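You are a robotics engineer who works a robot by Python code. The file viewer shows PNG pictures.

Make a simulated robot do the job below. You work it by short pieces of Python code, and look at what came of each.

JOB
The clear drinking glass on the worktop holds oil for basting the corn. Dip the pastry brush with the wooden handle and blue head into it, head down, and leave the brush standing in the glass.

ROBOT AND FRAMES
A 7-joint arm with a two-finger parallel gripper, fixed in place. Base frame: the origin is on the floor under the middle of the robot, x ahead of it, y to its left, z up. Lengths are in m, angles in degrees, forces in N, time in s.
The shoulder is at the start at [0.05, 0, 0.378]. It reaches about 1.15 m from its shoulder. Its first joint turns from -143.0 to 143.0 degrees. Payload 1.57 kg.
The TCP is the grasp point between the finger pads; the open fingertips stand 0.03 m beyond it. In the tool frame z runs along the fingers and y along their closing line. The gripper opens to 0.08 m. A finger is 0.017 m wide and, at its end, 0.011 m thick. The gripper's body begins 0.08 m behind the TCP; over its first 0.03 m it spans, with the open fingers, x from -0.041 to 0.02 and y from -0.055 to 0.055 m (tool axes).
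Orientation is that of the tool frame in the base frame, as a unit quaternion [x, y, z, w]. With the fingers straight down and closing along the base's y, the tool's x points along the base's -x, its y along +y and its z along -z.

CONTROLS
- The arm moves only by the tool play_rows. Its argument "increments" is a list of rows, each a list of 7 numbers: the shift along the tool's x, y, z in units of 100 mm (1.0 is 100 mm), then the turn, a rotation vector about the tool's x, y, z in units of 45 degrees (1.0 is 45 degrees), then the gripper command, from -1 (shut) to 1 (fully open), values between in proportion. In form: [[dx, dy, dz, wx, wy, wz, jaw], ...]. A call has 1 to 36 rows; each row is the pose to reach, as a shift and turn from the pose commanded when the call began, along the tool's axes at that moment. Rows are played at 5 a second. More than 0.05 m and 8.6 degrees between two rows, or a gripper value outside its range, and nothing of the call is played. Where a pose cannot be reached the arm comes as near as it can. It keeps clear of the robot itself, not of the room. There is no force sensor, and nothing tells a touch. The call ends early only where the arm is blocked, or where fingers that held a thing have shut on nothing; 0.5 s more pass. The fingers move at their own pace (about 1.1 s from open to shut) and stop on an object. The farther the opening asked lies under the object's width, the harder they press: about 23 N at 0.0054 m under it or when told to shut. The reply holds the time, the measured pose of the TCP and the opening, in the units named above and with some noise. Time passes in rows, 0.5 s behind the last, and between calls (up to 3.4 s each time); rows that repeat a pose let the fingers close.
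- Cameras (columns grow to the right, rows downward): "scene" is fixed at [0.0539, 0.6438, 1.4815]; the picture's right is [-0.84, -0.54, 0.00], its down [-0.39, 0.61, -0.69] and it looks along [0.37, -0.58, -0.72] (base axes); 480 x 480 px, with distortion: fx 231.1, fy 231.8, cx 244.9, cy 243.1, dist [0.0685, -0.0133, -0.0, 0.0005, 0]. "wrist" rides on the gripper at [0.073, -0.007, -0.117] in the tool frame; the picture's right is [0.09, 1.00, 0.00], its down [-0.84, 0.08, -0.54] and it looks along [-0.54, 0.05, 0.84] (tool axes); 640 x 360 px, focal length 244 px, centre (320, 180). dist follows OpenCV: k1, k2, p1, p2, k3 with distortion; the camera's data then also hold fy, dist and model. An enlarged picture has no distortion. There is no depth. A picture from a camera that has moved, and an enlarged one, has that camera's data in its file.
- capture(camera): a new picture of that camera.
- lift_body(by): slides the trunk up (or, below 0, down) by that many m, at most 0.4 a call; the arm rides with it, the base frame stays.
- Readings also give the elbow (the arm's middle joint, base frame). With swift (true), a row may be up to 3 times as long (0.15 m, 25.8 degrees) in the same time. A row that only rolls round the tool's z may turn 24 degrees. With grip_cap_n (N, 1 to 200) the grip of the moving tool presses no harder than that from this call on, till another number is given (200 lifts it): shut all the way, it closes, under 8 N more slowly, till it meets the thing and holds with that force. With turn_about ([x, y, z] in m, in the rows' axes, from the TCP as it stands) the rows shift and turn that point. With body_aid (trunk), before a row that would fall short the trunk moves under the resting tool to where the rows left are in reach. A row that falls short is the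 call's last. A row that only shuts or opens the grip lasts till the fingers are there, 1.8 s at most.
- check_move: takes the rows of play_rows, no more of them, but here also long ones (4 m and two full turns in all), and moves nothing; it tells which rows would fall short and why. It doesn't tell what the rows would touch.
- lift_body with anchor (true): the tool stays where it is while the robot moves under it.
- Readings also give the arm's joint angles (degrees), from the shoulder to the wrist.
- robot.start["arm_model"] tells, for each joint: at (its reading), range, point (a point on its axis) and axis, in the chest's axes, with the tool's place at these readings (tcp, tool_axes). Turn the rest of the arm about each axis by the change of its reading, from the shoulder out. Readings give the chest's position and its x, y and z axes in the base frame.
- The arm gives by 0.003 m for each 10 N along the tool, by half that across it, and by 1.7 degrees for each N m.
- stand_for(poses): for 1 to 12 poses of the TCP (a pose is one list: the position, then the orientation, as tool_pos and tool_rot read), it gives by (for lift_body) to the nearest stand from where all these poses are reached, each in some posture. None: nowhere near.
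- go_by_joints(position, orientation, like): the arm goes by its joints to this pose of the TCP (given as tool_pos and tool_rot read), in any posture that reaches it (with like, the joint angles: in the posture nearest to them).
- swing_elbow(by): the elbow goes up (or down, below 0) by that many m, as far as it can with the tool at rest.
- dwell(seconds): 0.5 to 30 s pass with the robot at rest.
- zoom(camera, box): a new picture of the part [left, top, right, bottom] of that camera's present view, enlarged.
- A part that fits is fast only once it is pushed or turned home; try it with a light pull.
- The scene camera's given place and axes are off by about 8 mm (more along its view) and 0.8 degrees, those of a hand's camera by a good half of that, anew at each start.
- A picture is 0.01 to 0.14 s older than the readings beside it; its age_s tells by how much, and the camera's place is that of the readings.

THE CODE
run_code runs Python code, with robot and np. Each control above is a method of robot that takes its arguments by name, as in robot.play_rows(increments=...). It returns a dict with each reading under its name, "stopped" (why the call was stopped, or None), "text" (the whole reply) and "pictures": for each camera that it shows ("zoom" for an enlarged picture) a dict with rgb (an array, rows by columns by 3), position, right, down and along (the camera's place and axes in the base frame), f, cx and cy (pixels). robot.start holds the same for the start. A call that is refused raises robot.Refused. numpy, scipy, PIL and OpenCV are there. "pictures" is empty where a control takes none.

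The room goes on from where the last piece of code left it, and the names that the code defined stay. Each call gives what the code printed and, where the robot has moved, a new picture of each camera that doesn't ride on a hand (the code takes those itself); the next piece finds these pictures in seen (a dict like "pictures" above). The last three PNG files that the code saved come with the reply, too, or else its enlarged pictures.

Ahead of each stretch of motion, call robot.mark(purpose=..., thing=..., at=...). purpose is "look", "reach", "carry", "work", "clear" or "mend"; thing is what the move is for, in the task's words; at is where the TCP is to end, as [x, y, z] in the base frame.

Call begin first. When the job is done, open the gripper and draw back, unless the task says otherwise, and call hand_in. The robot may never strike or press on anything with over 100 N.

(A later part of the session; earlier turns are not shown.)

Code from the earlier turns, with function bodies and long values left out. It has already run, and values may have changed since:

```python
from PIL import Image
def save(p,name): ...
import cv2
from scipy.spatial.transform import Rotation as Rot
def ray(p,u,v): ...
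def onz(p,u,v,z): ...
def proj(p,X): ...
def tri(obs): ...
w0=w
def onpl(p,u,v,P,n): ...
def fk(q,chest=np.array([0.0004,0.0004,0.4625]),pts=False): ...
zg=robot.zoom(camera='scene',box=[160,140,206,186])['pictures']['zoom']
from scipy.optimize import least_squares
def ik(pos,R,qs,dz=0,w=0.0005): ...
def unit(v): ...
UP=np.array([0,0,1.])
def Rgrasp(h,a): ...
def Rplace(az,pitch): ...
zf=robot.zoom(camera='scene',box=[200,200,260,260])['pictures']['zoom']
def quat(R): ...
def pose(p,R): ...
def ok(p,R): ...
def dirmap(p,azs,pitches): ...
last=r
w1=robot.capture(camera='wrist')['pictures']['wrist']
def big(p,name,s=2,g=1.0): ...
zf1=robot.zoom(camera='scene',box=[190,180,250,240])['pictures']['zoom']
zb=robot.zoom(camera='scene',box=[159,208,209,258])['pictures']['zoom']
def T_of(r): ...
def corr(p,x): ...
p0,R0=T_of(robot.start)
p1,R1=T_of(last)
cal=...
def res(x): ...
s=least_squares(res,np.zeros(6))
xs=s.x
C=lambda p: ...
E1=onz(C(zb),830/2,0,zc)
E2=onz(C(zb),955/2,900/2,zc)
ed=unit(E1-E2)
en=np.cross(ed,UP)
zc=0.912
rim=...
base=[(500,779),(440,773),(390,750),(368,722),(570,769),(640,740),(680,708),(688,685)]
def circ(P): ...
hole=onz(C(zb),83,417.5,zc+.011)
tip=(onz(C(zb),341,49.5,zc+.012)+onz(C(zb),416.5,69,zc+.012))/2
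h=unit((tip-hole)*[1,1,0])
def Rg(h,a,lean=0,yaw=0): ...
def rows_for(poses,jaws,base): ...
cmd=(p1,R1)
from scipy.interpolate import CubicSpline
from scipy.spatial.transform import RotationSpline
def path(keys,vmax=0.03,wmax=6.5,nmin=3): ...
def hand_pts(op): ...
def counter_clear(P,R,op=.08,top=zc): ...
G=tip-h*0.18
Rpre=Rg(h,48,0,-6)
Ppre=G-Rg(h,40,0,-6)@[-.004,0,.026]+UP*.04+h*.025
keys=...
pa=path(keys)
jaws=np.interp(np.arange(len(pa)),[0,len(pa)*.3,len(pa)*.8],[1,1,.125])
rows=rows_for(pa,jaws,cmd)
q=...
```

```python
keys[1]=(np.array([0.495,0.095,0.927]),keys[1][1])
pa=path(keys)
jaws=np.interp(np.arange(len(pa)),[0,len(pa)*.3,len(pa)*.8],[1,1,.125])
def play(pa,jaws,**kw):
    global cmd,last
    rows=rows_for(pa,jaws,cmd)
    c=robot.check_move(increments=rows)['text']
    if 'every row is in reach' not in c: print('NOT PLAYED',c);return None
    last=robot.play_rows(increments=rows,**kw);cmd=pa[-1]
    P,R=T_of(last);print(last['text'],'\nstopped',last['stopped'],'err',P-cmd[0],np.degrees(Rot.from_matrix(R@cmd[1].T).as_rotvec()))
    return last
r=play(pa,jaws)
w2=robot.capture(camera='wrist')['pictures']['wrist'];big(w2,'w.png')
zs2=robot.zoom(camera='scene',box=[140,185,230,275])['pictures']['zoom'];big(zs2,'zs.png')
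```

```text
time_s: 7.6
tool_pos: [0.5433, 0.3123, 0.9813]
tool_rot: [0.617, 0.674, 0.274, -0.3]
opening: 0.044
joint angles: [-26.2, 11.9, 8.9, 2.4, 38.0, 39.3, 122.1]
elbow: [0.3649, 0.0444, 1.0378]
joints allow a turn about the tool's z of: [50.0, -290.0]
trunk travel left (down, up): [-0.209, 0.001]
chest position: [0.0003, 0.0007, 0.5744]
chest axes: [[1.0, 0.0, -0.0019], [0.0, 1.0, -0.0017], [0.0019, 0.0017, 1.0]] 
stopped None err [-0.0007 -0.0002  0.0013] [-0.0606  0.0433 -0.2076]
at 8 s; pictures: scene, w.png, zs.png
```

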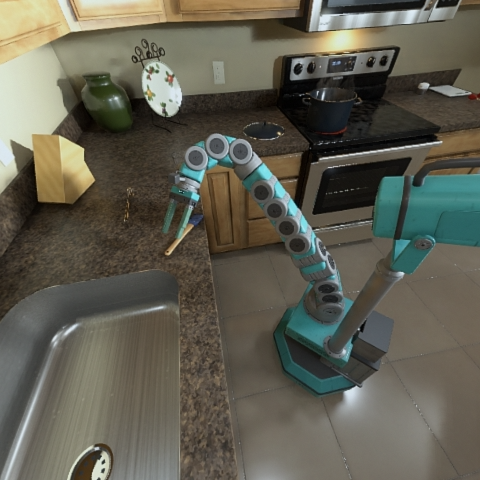

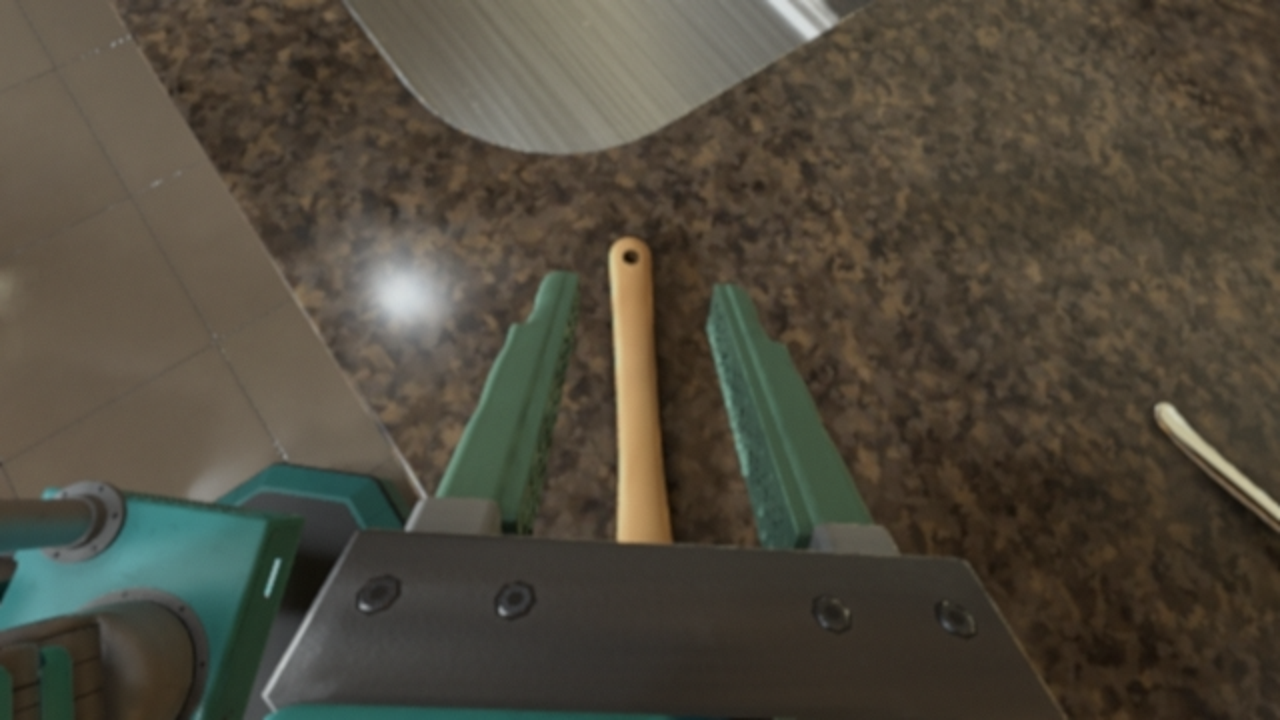

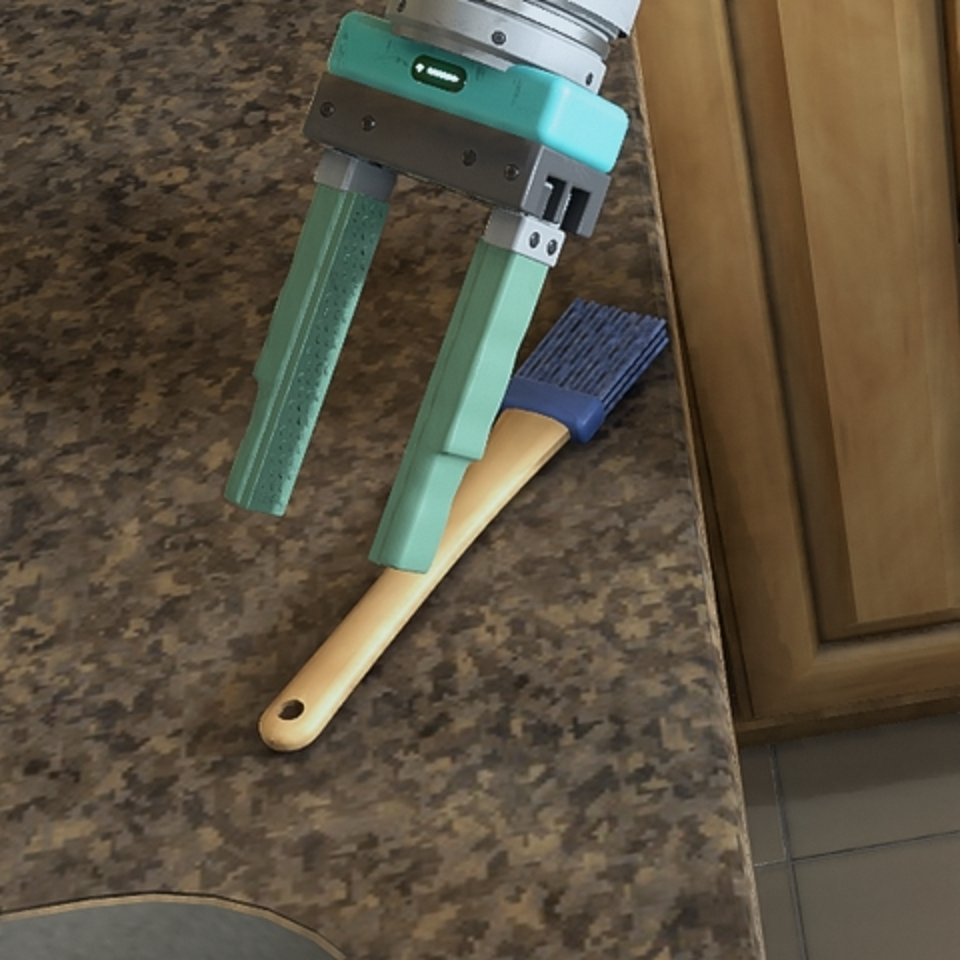

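```python
zw2r=robot.zoom(camera='wrist',box=[240,105,400,195]);zw2=zw2r['pictures']['zoom']
zs3=robot.zoom(camera='scene',box=[153,218,195,260])['pictures']['zoom']
rs=[robot.capture(camera='wrist') for i in range(6)]
print([r_.keys() for r_ in rs[:1]])
print(np.array([r_['pictures']['wrist']['position'] for r_ in rs]),zw2['position'],w2['position'])
p2,R2=T_of(last)
def overlay(p,pts,name,s=2):
    im=cv2.resize(p['rgb'],None,fx=s,fy=s,interpolation=cv2.INTER_CUBIC)
    for X in pts:
        u=proj(p,X)*s
        cv2.circle(im,(int(round(u[0])),int(round(u[1]))),2,(255,0,0),-1)
    Image.fromarray(im).save(name)
tp=[p2+R2@[x,s*(.022+t),.03] for x in(-.0085,.0085) for s in(-1,1) for t in(0,.011)]
overlay(zw2,tp,'zw.png');overlay(C(zs3),tp,'zs.png')
```

```text
[dict_keys(['stopped', 'text', 'taken', 'pictures'])]
[[0.5408 0.2726 1.1143]
 [0.5408 0.2726 1.1143]
 [0.5408 0.2726 1.1143]
 [0.5408 0.2726 1.1143]
 [0.5408 0.2726 1.1143]
 [0.5408 0.2726 1.1143]] [0.5408 0.2726 1.1143] [0.5408 0.2726 1.1143]
at 8 s; pictures: zw.png, zs.png
```

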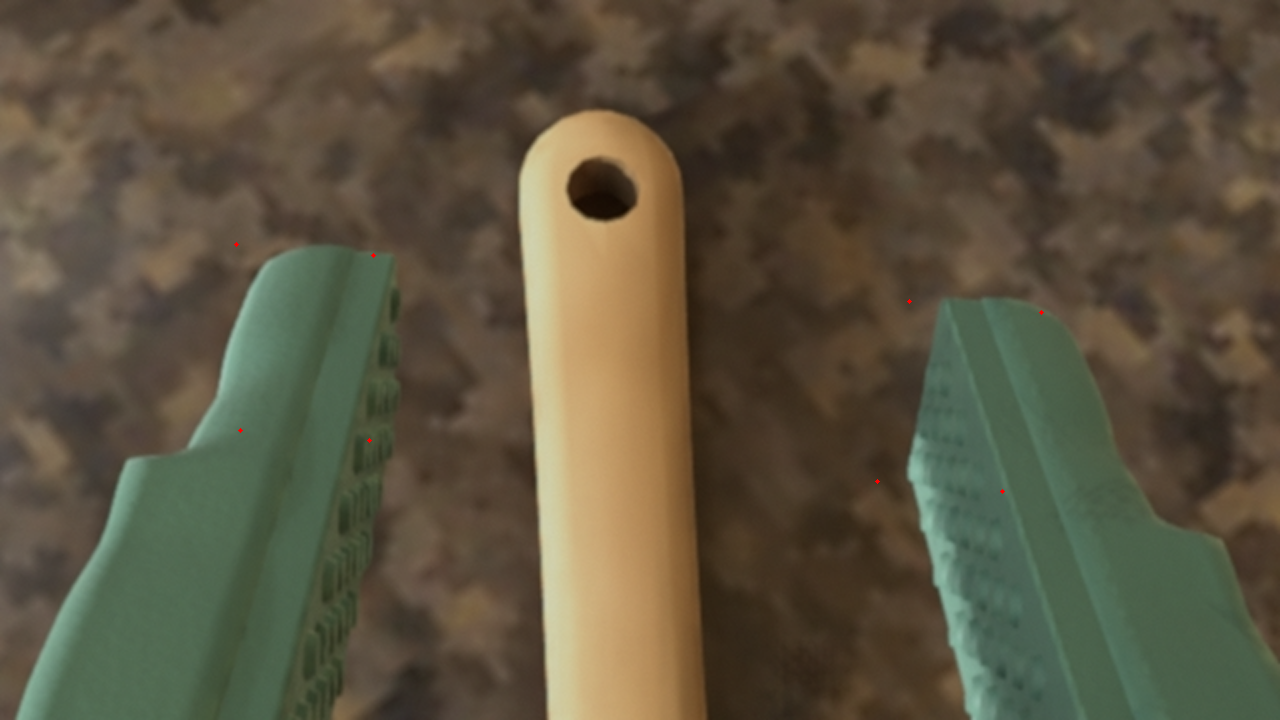

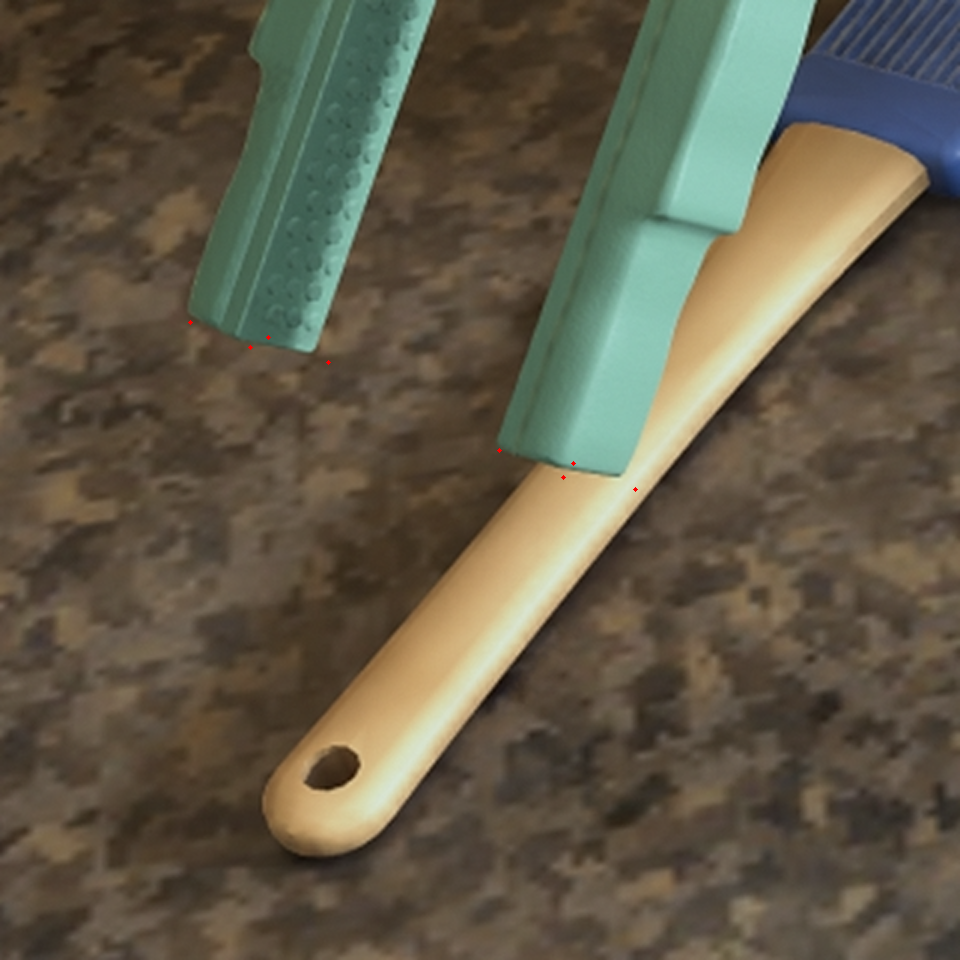

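```python
def projN(p,X):
    d=X-p['position'];z=d@p['along']
    return np.stack([p['cx']+p['f']*(d@p['right'])/z,p['cy']+p['f']*(d@p['down'])/z],-1)
def ortho(p,x0,y0,n,m,res,z):
    gx,gy=np.meshgrid(x0+np.arange(n)*res,y0+np.arange(m)*res)
    U=projN(p,np.stack([gx,gy,np.full_like(gx,z)],-1)).astype(np.float32)-.5
    return cv2.remap(p['rgb'],U[...,0],U[...,1],cv2.INTER_CUBIC)
zw3=robot.zoom(camera='wrist',box=[170,85,490,265])['pictures']['zoom']
zs4=robot.zoom(camera='scene',box=[135,205,210,280])['pictures']['zoom']
x0,y0,rs_=0.42,0.25,0.0005
A=ortho(zw3,x0,y0,480,320,rs_,zc);B=ortho(C(zs4),x0,y0,480,320,rs_,zc)
Image.fromarray(np.vstack([A,B])).resize((960,1280)).save('o.png')
g=lambda I:cv2.GaussianBlur(cv2.cvtColor(I,cv2.COLOR_RGB2GRAY).astype(np.float32),(0,0),1.2)
hp=lambda I:g(I)-cv2.GaussianBlur(g(I),(0,0),8)
a_,b_=hp(A),hp(B);M=[]
for j in range(40,281,24):
  for i in range(40,441,24):
    if max(A[j-22:j+22,i-22:i+22,1].max(),B[j-30:j+30,i-30:i+30,1].max())>125: continue
    rr=cv2.matchTemplate(b_[j-40:j+40,i-40:i+40],a_[j-20:j+20,i-20:i+20],cv2.TM_CCOEFF_NORMED)
    _,mx,_,l=cv2.minMaxLoc(rr)
    if mx>.65 and 0<l[0]<40 and 0<l[1]<40:
        sp=lambda a,b,c:.5*(a-c)/(a-2*b+c)
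        dx=l[0]-20+sp(*rr[l[1],l[0]-1:l[0]+2]);dy=l[1]-20+sp(*rr[l[1]-1:l[1]+2,l[0]])
        M.append((projN(zw3,np.array([x0+i*rs_,y0+j*rs_,zc])),projN(C(zs4),np.array([x0+(i+dx)*rs_,y0+(j+dy)*rs_,zc])),dx,dy))
print(len(M),np.array([m[2:] for m in M]).round(1).T)
def res2(x,show=False):
    S=lambda p:corr(p,x[:6]);W=lambda p:corr(p,x[6:12]);z=x[12];o=x[13]
    r=[(proj(S(p),X)-uv)/4 for p,X,uv in cal]
    F=lambda a,b:p2+R2@[a,b,.03]
    for X,uv in[(F(.0082,-o),(394,254)),(F(.0082,o),(945,298)),(F(-.0082,o),(908,478))]: r.append((proj(W(zw2),X)*2-uv)/3)
    for X,uv in[(F(.0082,-.0404),(522,269)),(F(.0082,.0404),(770,291))]: r.append((proj(W(w2),X)*2-uv)/2)
    for X,uv in[(F(.0082,o),(240,340)),(F(-.0082,o),(315,351)),(F(.0082,-o),(498,443))]: r.append((proj(S(zs3),X)*2-uv)/3)
    for m in M: r.append((onz(W(zw3),*m[0],z)-onz(S(zs4),*m[1],z))[:2]/.0005)
    return np.r_[np.concatenate(r),x[:3]/.01,x[3:6]/.006,x[6:9]/.007,x[9:12]/.003]
s=least_squares(res2,np.r_[xs,np.zeros(6),zc,.0225],loss='soft_l1',x_scale=.001);X2=s.x
print(X2,np.sqrt(np.diag(np.linalg.inv(s.jac.T@s.jac))),s.fun[:24].round(1),np.std(s.fun[24:-12]))
S=lambda p:corr(p,X2[:6]);W=lambda p:corr(p,X2[6:12])
print('hole',tri([(W(zw2),602/2,189/2),(S(zs3),333/2,768/2)]))
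for uv in[(520,200),(684,200),(547,715),(706,715),(600,110)]: print(onz(W(zw2),uv[0]/2,uv[1]/2,X2[12]+.005))
```

```text
39 [[ 0.4  0.6  0.5 -0.4 -0.3  0.9  3.2  3.3  3.1  2.8  3.2  3.3  2.7  2.9
   3.2  3.3  0.5  0.7  1.   1.   1.2  2.5  2.7  2.8  3.   3.1  3.4  0.2
   0.4  0.7  0.9  1.1  2.3  2.4  2.9  3.   3.1  3.4  3.6]
 [-8.1 -7.6 -7.2 -5.9 -5.9 -6.6 -7.8 -6.9 -7.5 -6.9 -7.1 -7.1 -6.4 -6.4
  -6.7 -6.9 -4.  -4.2 -4.4 -4.6 -4.6 -5.8 -5.9 -6.  -6.1 -6.3 -6.4 -3.
  -3.7 -3.7 -3.9 -4.  -5.1 -5.3 -5.5 -5.7 -5.8 -6.  -6.1]]
[ 0.0109 -0.0041  0.0079  0.001  -0.0018 -0.0058  0.0008  0.0022 -0.0025
 -0.0021 -0.0018  0.0018  0.9138  0.0228] [0.0026 0.0023 0.0039 0.0039 0.0024 0.0036 0.0041 0.0033 0.0041 0.0007
 0.0008 0.0011 0.0005 0.0002] [ 0.1 -0.5  0.1 -0.4  0.6 -0.5  0.7 -0.4  0.1  0.3 -0.8  0.7  0.8 -2.1
  1.4  0.1 -1.3 -0.9 -0.  -1.   0.2  0.   0.   0.6] 0.1924433544721163
hole (array([0.5326, 0.3697, 0.9226]), [0.0001, 0.0001])
[0.5238 0.3687 0.9188]
[0.5417 0.372  0.9188]
[0.5359 0.3119 0.9188]
[0.5522 0.3146 0.9188]
[0.5308 0.3813 0.9188]
at 8 s; pictures: o.png
```

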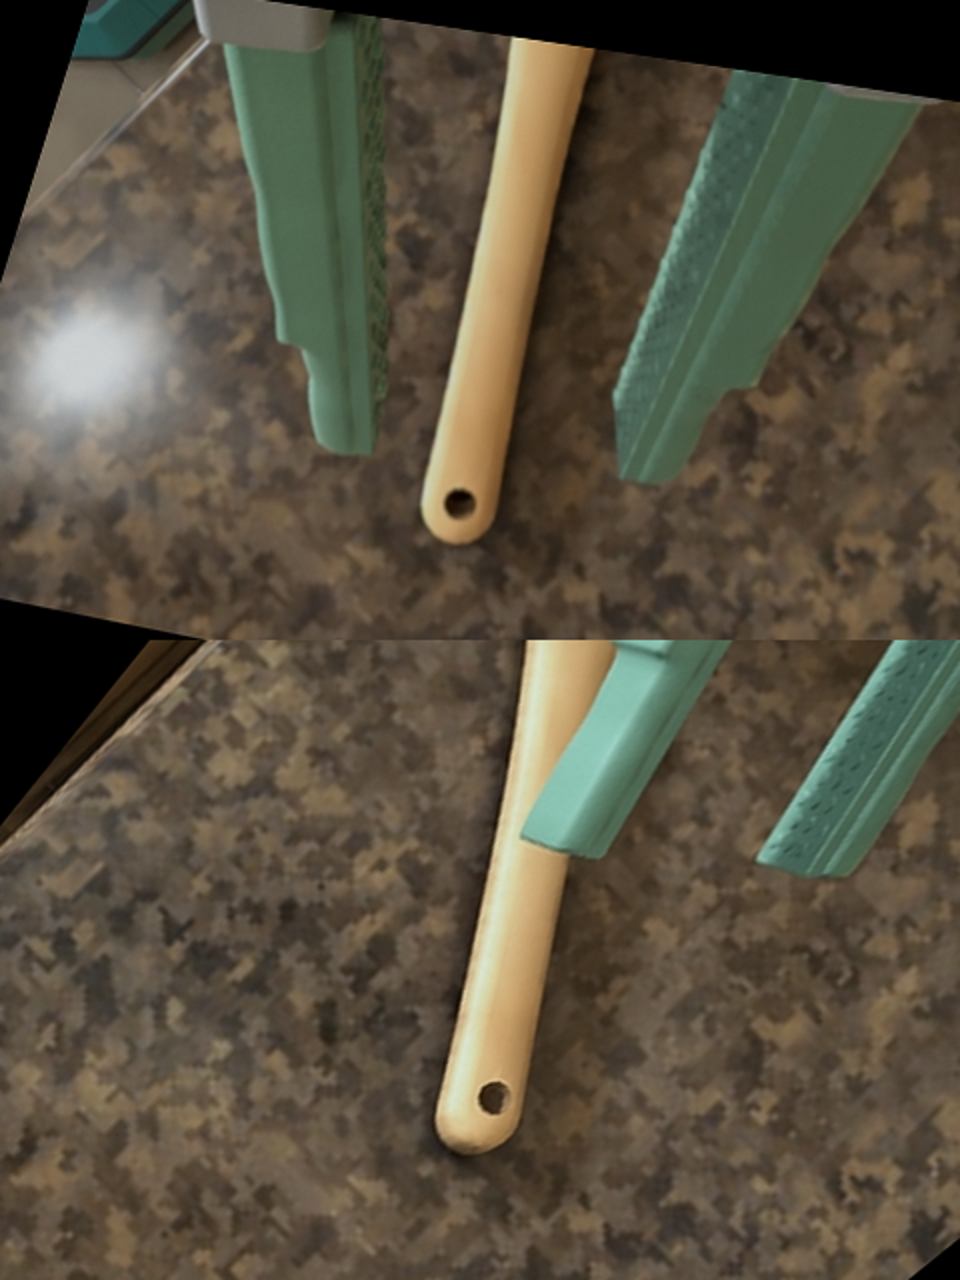

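```python
zc=X2[12]
hole=tri([(W(zw2),602/2,189/2),(S(zs3),333/2,768/2)])[0]
tip=(onz(S(zb),341,49.5,zc+.011)+onz(S(zb),416.5,69,zc+.011))/2
h=unit((tip-hole)*[1,1,0]);print(tip,h,np.linalg.norm(tip-hole))
G=hole+h*.021
for a in (37,38,39,40,41,42):
    R=Rg(h,a-1.5,0,-7)
    P=np.r_[G[:2],zc-.0013+.0003]-R@[-.0085,0,.03]
    if 'every row' in robot.check_move(increments=rows_for([(P,R)],0,cmd))['text']:break
print(a)
Rgr=Rg(h,a,0,-7);Pgr=np.r_[G[:2],zc-.0013+.0003]-Rgr@[-.0085,0,.03]
pa=path([cmd,(Pgr,Rgr)],vmax=.012)
for P,R in pa: print(P,round(counter_clear(P,R,.04,zc-.0013),4))
robot.mark(purpose='reach',thing='pastry brush',at=[float(x) for x in Pgr])
r=play(pa,np.linspace(.125,-.1,len(pa)))
zw4=robot.zoom(camera='wrist',box=[240,105,400,195])['pictures']['zoom'];big(zw4,'zw.png')
zs5=robot.zoom(camera='scene',box=[153,223,195,265])['pictures']['zoom'];big(zs5,'zs.png')
```

```text
[0.5709 0.1766 0.9248] [ 0.1946 -0.9809  0.    ] 0.19688680930240188
38
[0.5434 0.3146 0.9768] 0.0377
[0.5424 0.3187 0.9704] 0.0308
[0.5407 0.3249 0.9608] 0.0206
[0.5391 0.3311 0.9512] 0.0104
[0.538  0.3353 0.9448] 0.0037
[0.5375 0.3373 0.9416] 0.0003
time_s: 9.6
tool_pos: [0.536, 0.3359, 0.9425]
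tool_rot: [0.642, 0.694, 0.223, -0.237]
opening: 0.035
joint angles: [-24.2, 11.7, 4.6, 3.5, 33.0, 38.7, 122.3]
elbow: [0.353, 0.0794, 1.0406]
joints allow a turn about the tool's z of: [50.0, -310.0]
trunk travel left (down, up): [-0.209, 0.001]
chest position: [0.0002, 0.0008, 0.5744]
chest axes: [[1.0, 0.0, -0.0017], [0.0, 1.0, -0.0019], [0.0017, 0.0019, 1.0]] 
stopped None err [-0.0015 -0.0014  0.0009] [ 0.0094 -0.2991  0.1311]
at 10 s; pictures: scene, zw.png, zs.png
```

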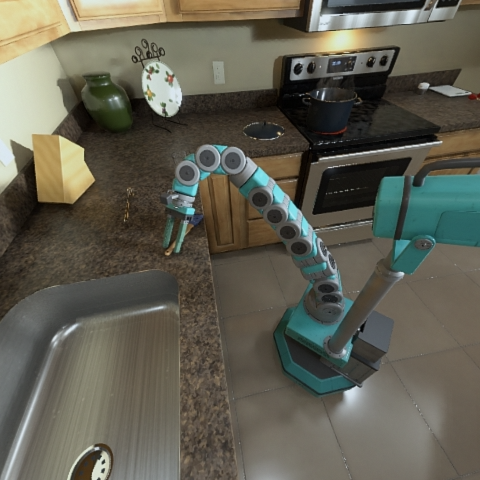

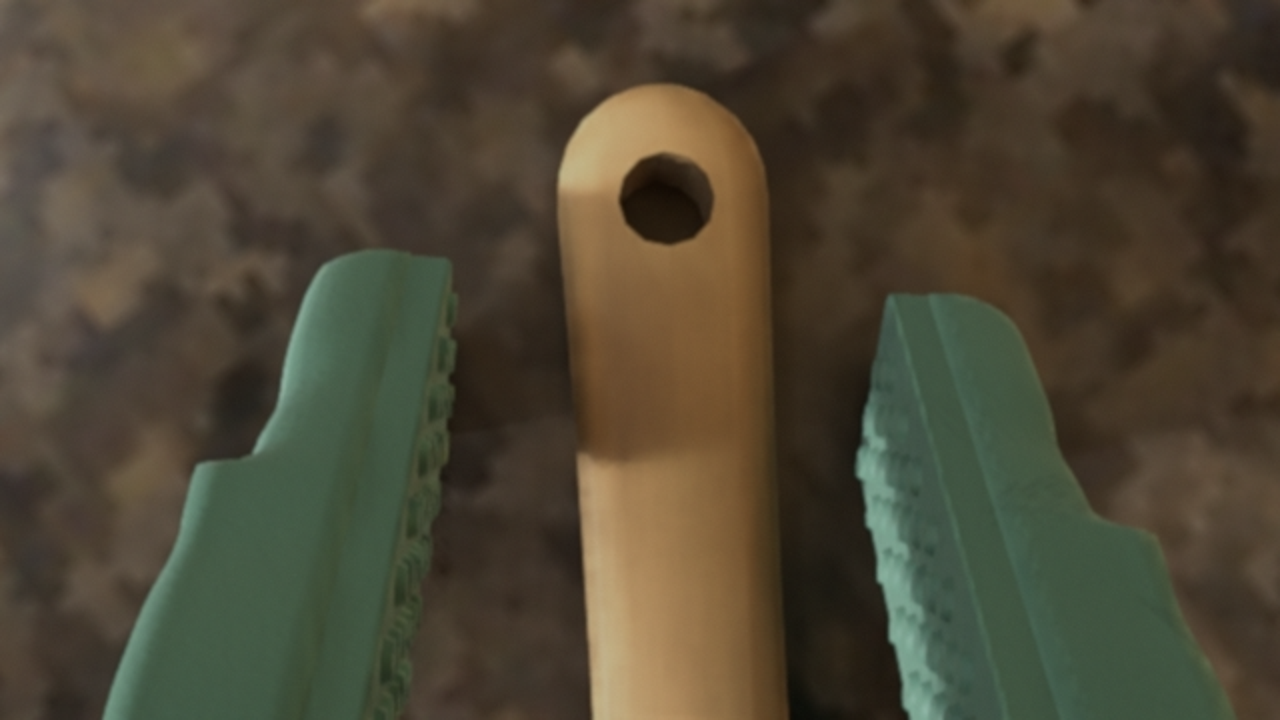

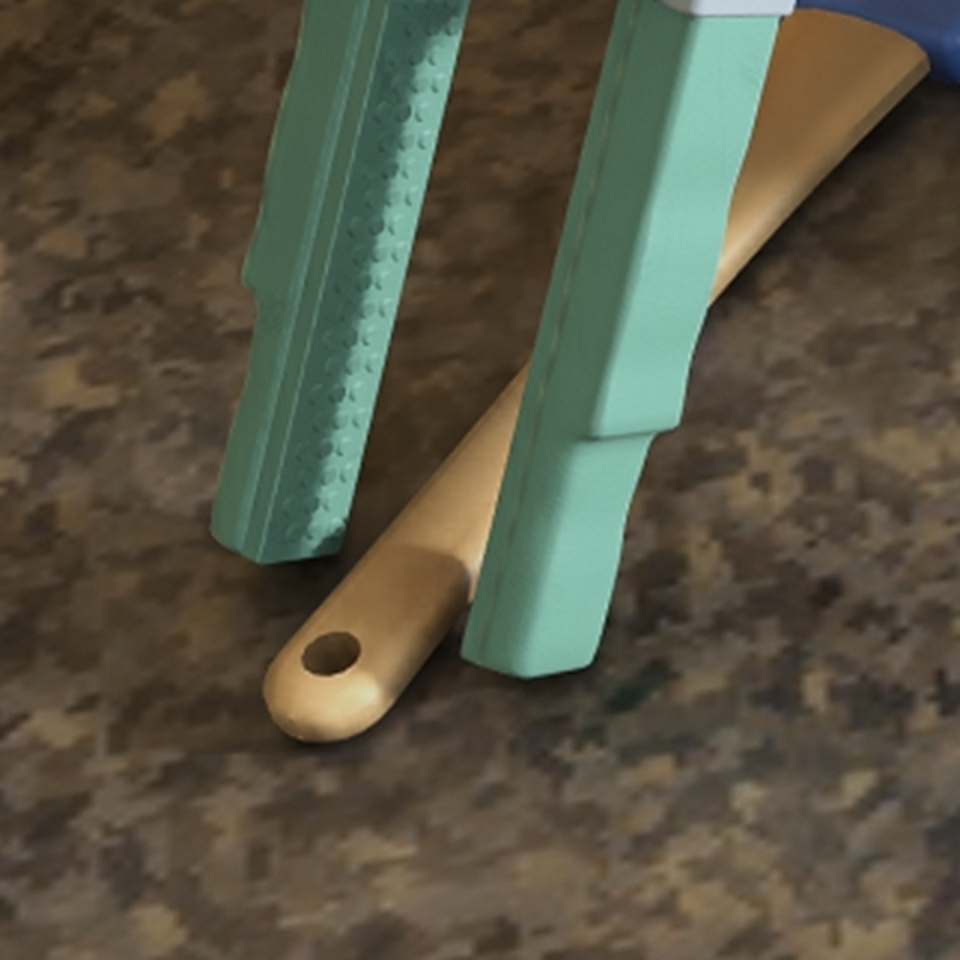

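```python
def Wc(p):
    # wrist correction carried along in the camera's own axes
    B0=np.c_[w2['right'],w2['down'],w2['along']];B1=np.c_[p['right'],p['down'],p['along']];Q=B1@B0.T
    return corr(p,np.r_[Q@X2[6:9],Q@X2[9:12]])
print('corner',tri([(Wc(zw4),857/2,474/2),(S(zs5),338/2,553/2)]),'upper',tri([(Wc(zw4),890/2,294/2),(S(zs5),258/2,563/2)]))
print('hole',tri([(Wc(zw4),667/2,198/2),(S(zs5),331/2,654/2)]))
gb=circ([onz(S(zg),u/2,v/2,zc) for u,v in base]);print(gb)
for H in (.088,.09,.092): print(H,circ([onz(S(zg),u/2,v/2,zc+H) for u,v in rim]))
gc=np.r_[gb[0][:2],zc];H=.091
ar=np.radians(38);ht=np.array([-np.cos(ar),0,-np.sin(ar)]);nt=np.array([np.sin(ar),0,-np.cos(ar)])
tip_t=np.array([-.0085,0,.03])+nt*.005+ht*.176
def at_tip(X,az,b):
    R=Rplace(az,-(np.degrees(ar)-b));return (X-R@tip_t,R)
def glass_clear(X):
    r=np.linalg.norm(X[:,:2]-gc[:2],axis=1)-.041;z=X[:,2]-zc-H
    return np.where((r>0)&(z>0),np.hypot(r,z),np.maximum(r,z)).min()
for az in (0,10,20,30):
    d=np.array([np.cos(np.radians(az)),np.sin(np.radians(az)),0]);o=[]
    for off,z,b in[(0,H+.04,0),(0,H+.02,0),(0,H+.02,5),(-.008,.06,10),(-.018,.03,22),(-.024,.017,30),(-.024,.017,35)]:
        P,R=at_tip(gc+d*off+UP*z,az,b);o.append((ok(P,R),round(float(glass_clear(P+hand_pts(.02)@R.T)),3),round(float(counter_clear(P,R,.02)),3)))
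    print(az,o)
```

```text
corner (array([0.5531, 0.3513, 0.9143]), [0.0003, 0.0003]) upper (array([0.552 , 0.3645, 0.9251]), [0.0, 0.0])
hole (array([0.5324, 0.3702, 0.9231]), [0.0, 0.0])
(array([ 0.8256, -0.0232,  0.0352]), np.float64(0.0006))
0.088 (array([ 0.83  , -0.0268,  0.0405]), np.float64(0.0012))
0.09 (array([ 0.8267, -0.024 ,  0.0403]), np.float64(0.0012))
0.092 (array([ 0.8234, -0.0211,  0.0401]), np.float64(0.0012))
0 [(0.0, 0.097, 0.128), (0.0, 0.084, 0.109), (0.0, 0.087, 0.122), (0.0, 0.06, 0.09), (0.0, 0.038, 0.093), (0.0, 0.028, 0.095), (0.0, 0.029, 0.102)]
10 [(0.0, 0.097, 0.136), (0.0, 0.084, 0.118), (0.0, 0.087, 0.13), (0.0, 0.06, 0.103), (0.0, 0.038, 0.1), (0.0, 0.028, 0.101), (0.0, 0.029, 0.106)]
20 [(0.0, 0.097, 0.144), (0.0, 0.084, 0.128), (0.0, 0.087, 0.139), (0.0, 0.06, 0.11), (0.0, 0.038, 0.106), (0.0, 0.028, 0.104), (0.0, 0.029, 0.108)]
30 [(0.0, 0.097, 0.15), (0.0, 0.084, 0.135), (0.0, 0.087, 0.146), (0.0, 0.06, 0.115), (0.0, 0.038, 0.109), (0.0, 0.028, 0.107), (0.0, 0.029, 0.11)]
at 10 s; pictures: scene
```

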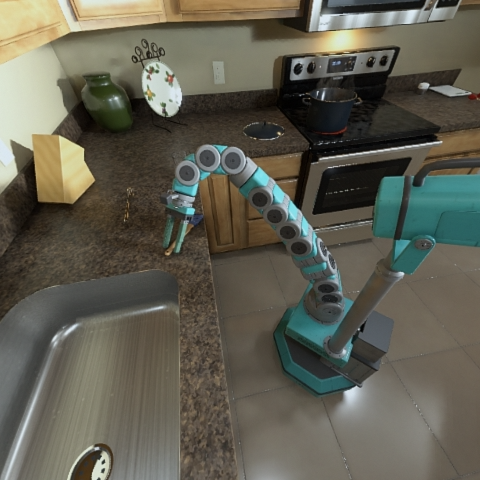

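```python
r=play([cmd],[-1.])
zw5=robot.zoom(camera='wrist',box=[170,100,490,280])['pictures']['zoom'];big(zw5,'zw.png')
zs6=robot.zoom(camera='scene',box=[150,200,215,265])['pictures']['zoom'];big(zs6,'zs.png')
```

```text
time_s: 10.4
tool_pos: [0.5362, 0.3361, 0.9426]
tool_rot: [0.641, 0.695, 0.221, -0.238]
opening: 0.0166
joint angles: [-24.2, 11.8, 4.6, 3.3, 33.1, 38.8, 122.5]
elbow: [0.3539, 0.0788, 1.0438]
joints allow a turn about the tool's z of: [50.0, -310.0]
trunk travel left (down, up): [-0.209, 0.001]
chest position: [0.0002, 0.0007, 0.5744]
chest axes: [[1.0, 0.0, -0.0017], [0.0, 1.0, -0.0018], [0.0017, 0.0018, 1.0]] 
stopped None err [-0.0013 -0.0012  0.001 ] [-0.0737 -0.1249  0.3643]
at 10 s; pictures: scene, zw.png, zs.png
```

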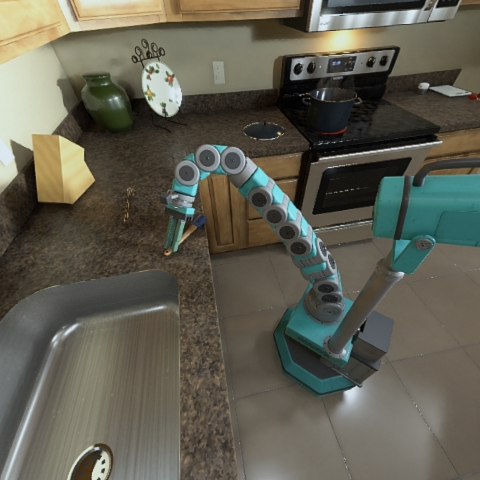

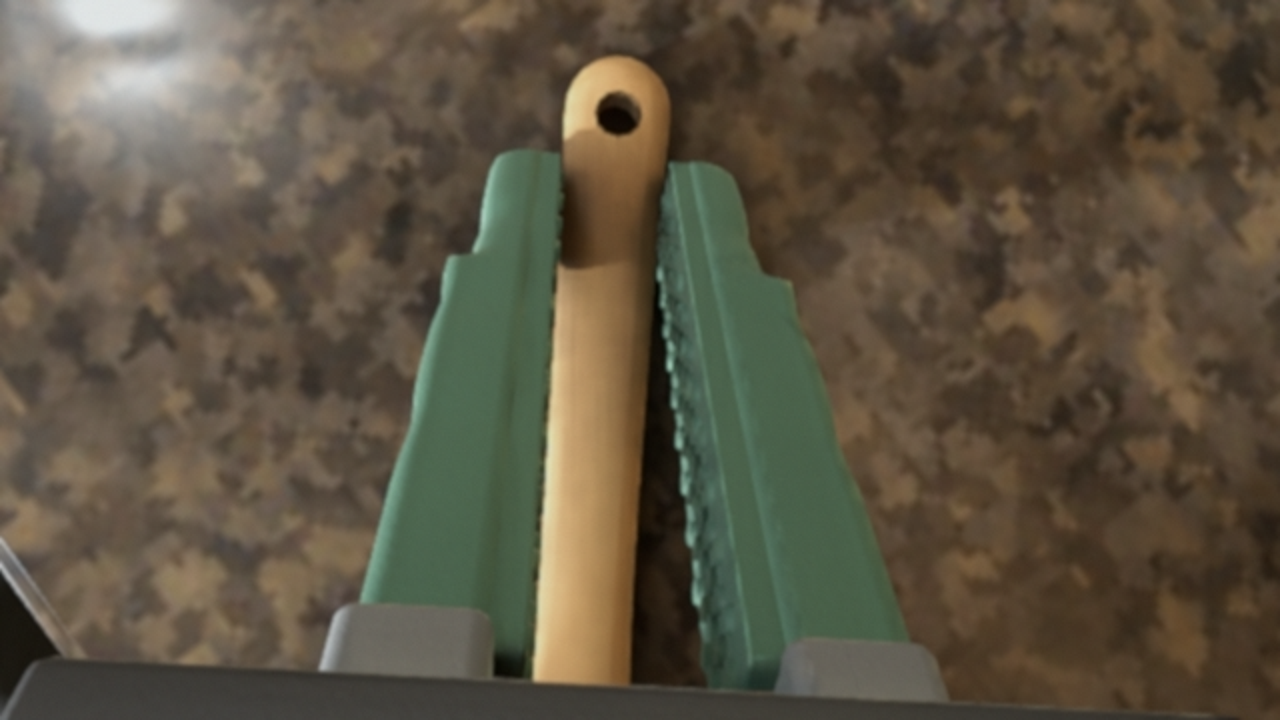

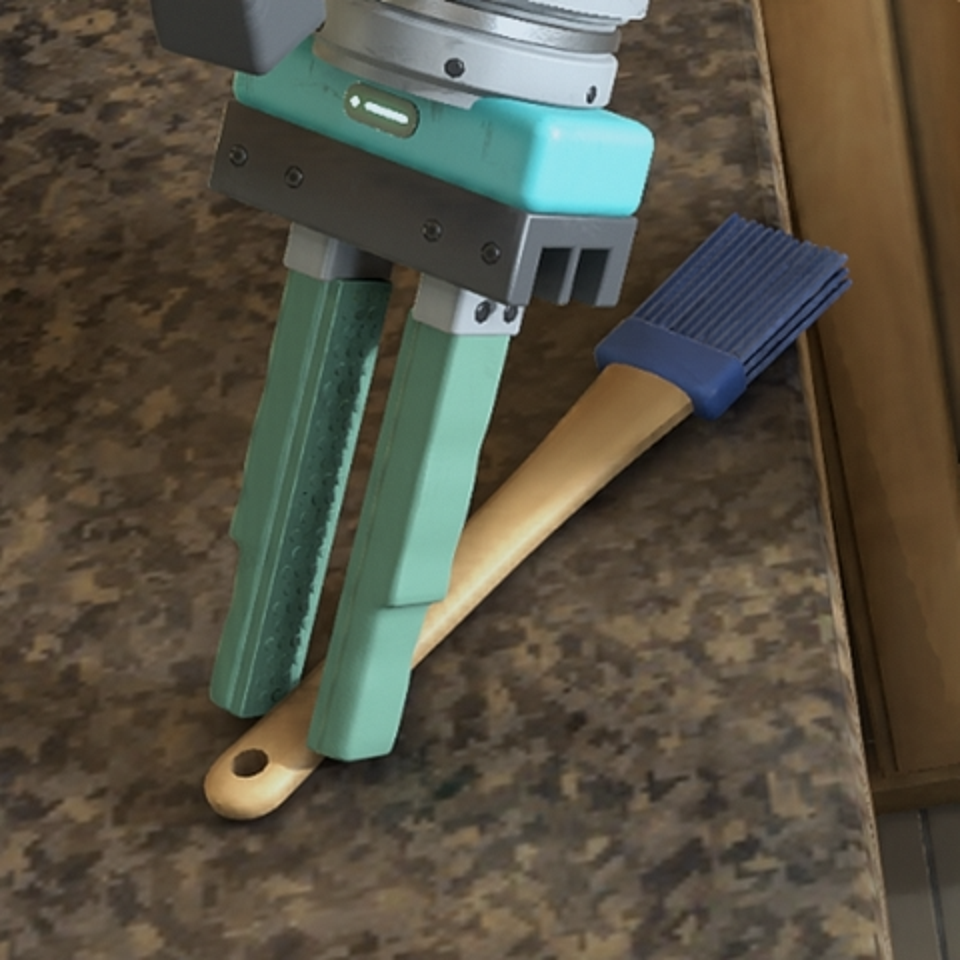

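```python
AZ=15;d=np.array([np.cos(np.radians(AZ)),np.sin(np.radians(AZ)),0])
keys=[cmd,(cmd[0]+np.array([.003,-.002,.04]),Rplace(89,45)),(np.array([.595,.255,1.065]),Rplace(60,26)),(np.array([.69,.12,1.125]),Rplace(32,0)),at_tip(gc+UP*(H+.028),AZ,0)]
pc=path(keys,vmax=.028,wmax=6.)
camT=R2.T@(W(w2)['position']-p2);camB=R2.T@np.c_[W(w2)['right'],W(w2)['down'],W(w2)['along']]
def cam_at(P,R):
    B=R@camB;return dict(position=P+R@camT,right=B[:,0],down=B[:,1],along=B[:,2],f=244.2,cx=320,cy=180)
def brush_pts(): return np.array([tip_t-ht*s+np.array([0,y,0])*(1 if s<.06 else .7 if s<.085 else .5)+nt*t for s in np.linspace(0,.2,41) for y in(-.018,0,.018) for t in(-.005,.005)])
for i,(P,R) in enumerate(pc):
    Bp=P+brush_pts()@R.T
    print(i,P,P+R@tip_t,round(glass_clear(Bp),3),round(counter_clear(P,R,.02),3),proj(cam_at(P,R),gc+UP*H).round())
print(robot.check_move(increments=rows_for(pc,-1,cmd))['text'])
```

```text
0 [0.538  0.3373 0.9509] [0.5468 0.174  0.9226] 0.287 0.01 [1408. 1865.]
1 [0.5392 0.3366 0.9693] [0.5413 0.175  0.9318] 0.291 0.03 [1463. 1792.]
2 [0.5427 0.3326 0.9942] [0.534  0.1747 0.9441] 0.296 0.056 [1493. 1604.]
3 [0.5489 0.324  1.0142] [0.5281 0.1709 0.9536] 0.298 0.077 [1424. 1318.]
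4 [0.5573 0.3117 1.03  ] [0.524  0.1646 0.9606] 0.297 0.094 [1296. 1027.]
5 [0.5674 0.2965 1.0426] [0.522  0.1567 0.9656] 0.294 0.107 [1155.  788.]
6 [0.5787 0.2794 1.053 ] [0.5223 0.148  0.9689] 0.289 0.119 [1025.  610.]
7 [0.591  0.2609 1.0622] [0.5251 0.139  0.971 ] 0.283 0.129 [913. 483.]
8 [0.6041 0.2416 1.0712] [0.5305 0.1302 0.9726] 0.272 0.139 [818. 395.]
9 [0.6178 0.2216 1.0801] [0.5387 0.1217 0.9738] 0.256 0.15 [739. 337.]
10 [0.632  0.2011 1.0892] [0.55   0.1132 0.9748] 0.239 0.16 [672. 299.]
11 [0.6468 0.18   1.0984] [0.5643 0.1044 0.9759] 0.219 0.164 [616. 277.]
12 [0.662  0.1586 1.1078] [0.5817 0.0951 0.9772] 0.197 0.167 [569. 266.]
13 [0.6774 0.1373 1.1172] [0.6019 0.0851 0.979 ] 0.174 0.17 [529. 265.]
14 [0.6928 0.1161 1.1268] [0.6246 0.0743 0.9814] 0.15 0.173 [495. 270.]
15 [0.7084 0.0951 1.1365] [0.6496 0.0625 0.9847] 0.124 0.174 [466. 283.]
16 [0.724  0.0741 1.1463] [0.6766 0.0497 0.9892] 0.098 0.169 [439. 300.]
17 [0.7396 0.0533 1.1563] [0.7051 0.0362 0.9949] 0.072 0.165 [414. 322.]
18 [0.7553 0.0325 1.1664] [0.7347 0.0219 1.0021] 0.043 0.157 [389. 350.]
19 [0.7711 0.0119 1.1766] [0.7649 0.0072 1.0108] 0.013 0.149 [363. 385.]
20 [ 0.7868 -0.0088  1.1868] [ 0.7954 -0.0079  1.021 ] 0.016 0.141 [334. 431.]
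21 [ 0.7973 -0.0225  1.1936] [ 0.8156 -0.0181  1.0287] 0.024 0.133 [312. 471.]
22 [ 0.8026 -0.0294  1.197 ] [ 0.8256 -0.0232  1.0328] 0.028 0.13 [299. 495.]
every row is in reach
at 10 s; pictures: scene
```

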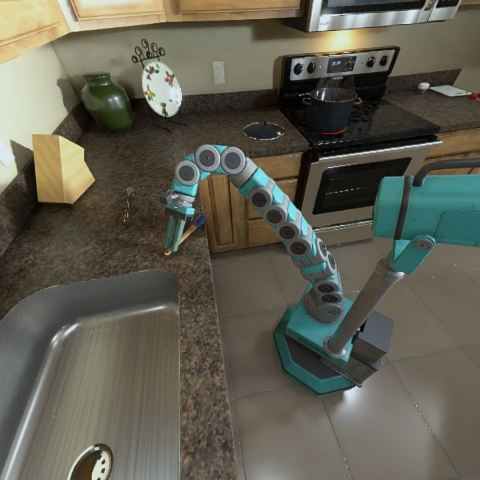

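```python
Pend,Rend=at_tip(gc-d*.022+UP*.016,AZ,31)
robot.mark(purpose='carry',thing='pastry brush',at=[float(x) for x in Pend])
pa=path([cmd,pc[1],pc[3],pc[6],pc[9],pc[12]],vmax=.026,wmax=5.5)
r=play(pa,-1.)
w6=robot.capture(camera='wrist')['pictures']['wrist'];big(w6,'w.png')
zw6=robot.zoom(camera='wrist',box=[400,215,640,350])['pictures']['zoom'];big(zw6,'zw.png')
zs7=robot.zoom(camera='scene',box=[135,110,225,200])['pictures']['zoom'];big(zs7,'zs.png')
```

```text
time_s: 14.0
tool_pos: [0.6619, 0.1564, 1.1083]
tool_rot: [0.715, 0.25, 0.617, -0.213]
opening: 0.0166
joint angles: [-17.3, 2.4, 10.2, 15.4, 29.2, 13.7, 132.2]
elbow: [0.235, -0.0485, 1.0799]
joints allow a turn about the tool's z of: [50.0, -340.0]
trunk travel left (down, up): [-0.209, 0.001]
chest position: [-0.0001, 0.0002, 0.5744]
chest axes: [[1.0, 0.0, -0.0012], [0.0, 1.0, -0.0009], [0.0012, 0.0009, 1.0]] 
stopped None err [-0.0001 -0.0022  0.0005] [-0.2622 -0.0436 -0.0062]
at 14 s; pictures: scene, w.png, zw.png, zs.png
```

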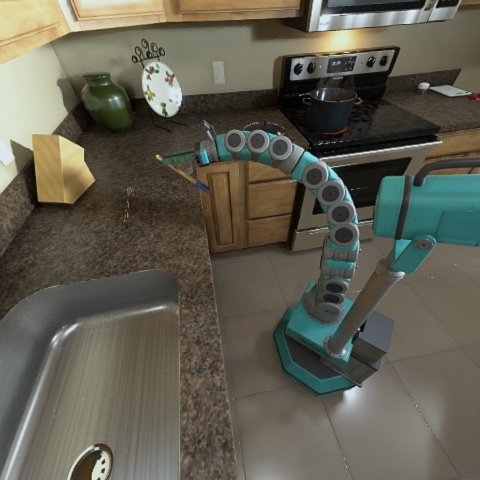

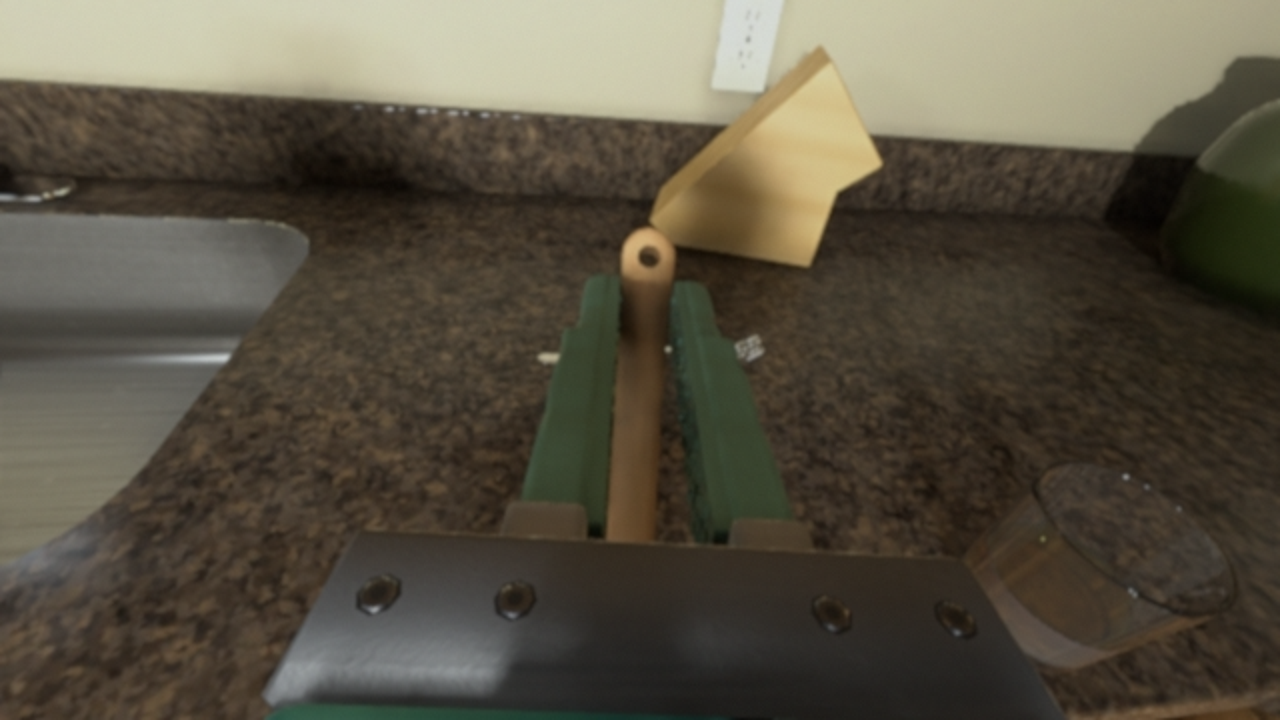

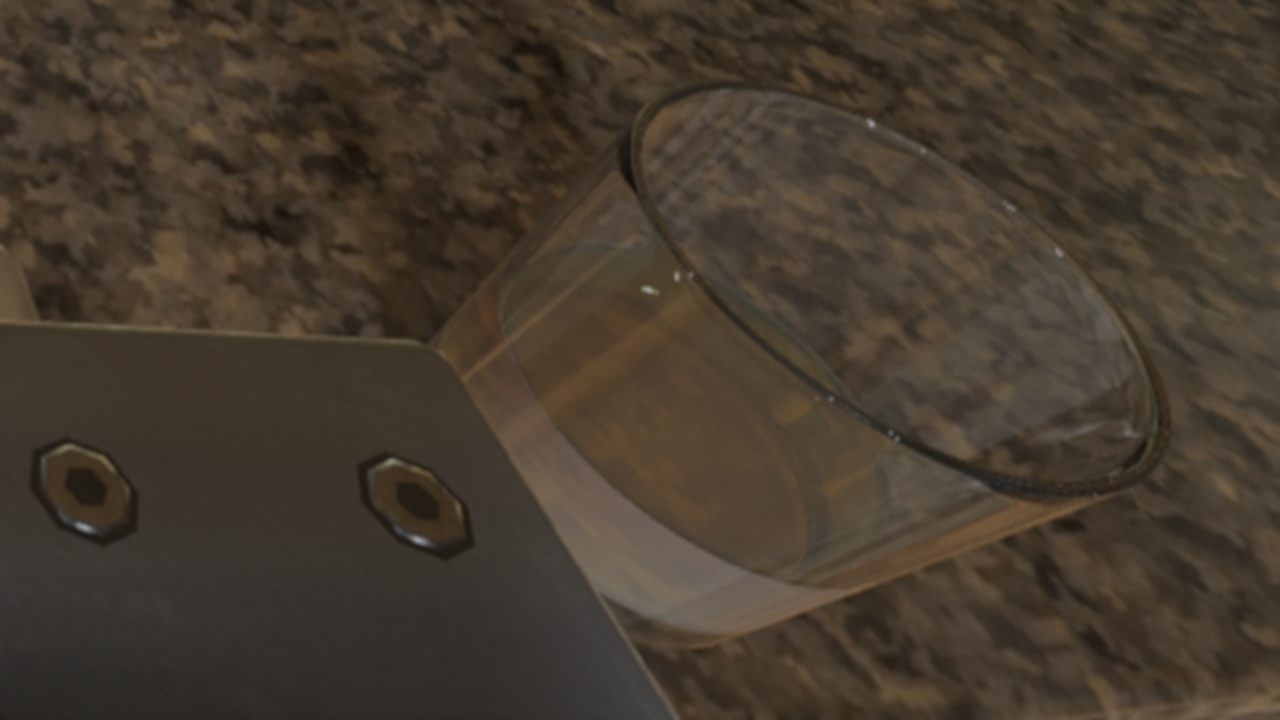

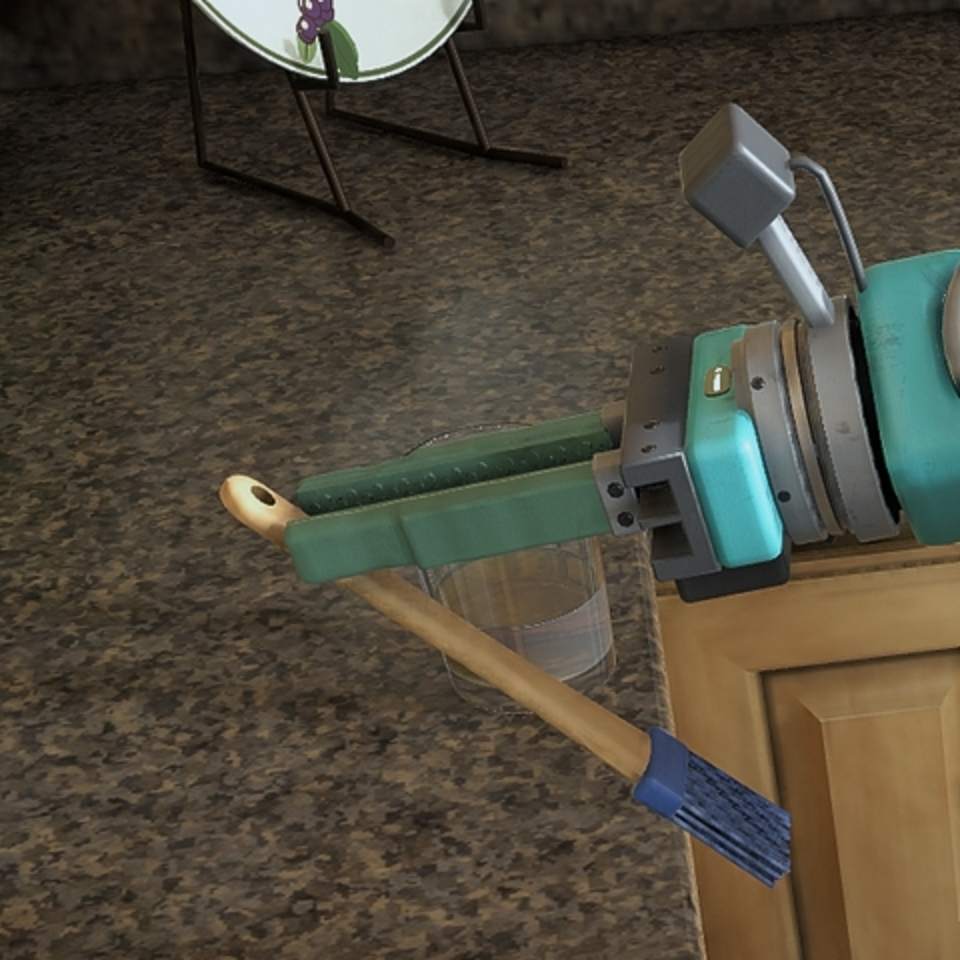

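```python
rimw=[(625,150),(645,103),(730,81),(830,102),(925,145),(1015,205),(1120,310),(1170,420),(1145,476),(1060,498),(960,474),(828,404),(690,281),(640,205)]
for HH in (.086,.088,.09,.092): print(HH,circ([onz(Wc(zw6),u/2,v/2,zc+HH) for u,v in rimw]),circ([onz(S(zg),u/2,v/2,zc+HH) for u,v in rim]))
p6,R6=T_of(last)
print(proj(S(zs7),p6+R6@tip_t)*2,[(proj(S(zs7),p6+R6@(tip_t+np.array([0,y,0])+nt*t))*2).round() for y in(-.0165,.0165) for t in(-.004,.006)])
print([(proj(S(zs7),p6+R6@[x,y,.03])*2).round() for x,y in[(.0082,.009),(.0082,-.009),(-.0082,-.02)]])
# inner bottom of the glass
ib=[(362,690),(400,717),(470,730),(550,722),(630,693),(678,650)]
for hh in(.008,.01,.012,.014): print(hh,circ([onz(S(zg),u/2,v/2,zc+hh) for u,v in ib]))
oil=[(335,582),(400,607),(470,612),(560,598),(640,562),(664,530),(520,455),(420,472),(620,475)]
for hh in(.036,.038,.04): print(hh,circ([onz(S(zg),u/2,v/2,zc+hh) for u,v in oil]))
```

```text
0.086 (array([ 0.8338, -0.0253,  0.0416]), np.float64(0.0007)) (array([ 0.8332, -0.0296,  0.0407]), np.float64(0.0012))
0.088 (array([ 0.8312, -0.024 ,  0.0412]), np.float64(0.0007)) (array([ 0.83  , -0.0268,  0.0405]), np.float64(0.0012))
0.09 (array([ 0.8285, -0.0228,  0.0407]), np.float64(0.0007)) (array([ 0.8267, -0.024 ,  0.0403]), np.float64(0.0012))
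0.092 (array([ 0.8259, -0.0215,  0.0403]), np.float64(0.0007)) (array([ 0.8234, -0.0211,  0.0401]), np.float64(0.0012))
[784.2478 842.971 ] [array([777., 878.]), array([794., 859.]), array([778., 824.]), array([795., 805.])]
[array([301., 485.]), array([292., 513.]), array([309., 580.])]
0.008 (array([ 0.8318, -0.0284,  0.0365]), np.float64(0.0003))
0.01 (array([ 0.829 , -0.026 ,  0.0363]), np.float64(0.0003))
0.012 (array([ 0.8262, -0.0235,  0.0362]), np.float64(0.0003))
0.014 (array([ 0.8234, -0.0211,  0.0361]), np.float64(0.0003))
0.036 (array([ 0.8289, -0.0266,  0.0351]), np.float64(0.0019))
0.038 (array([ 0.8259, -0.0241,  0.035 ]), np.float64(0.0019))
0.04 (array([ 0.823 , -0.0215,  0.0348]), np.float64(0.0019))
at 14 s; pictures: none, as the robot has not moved
```

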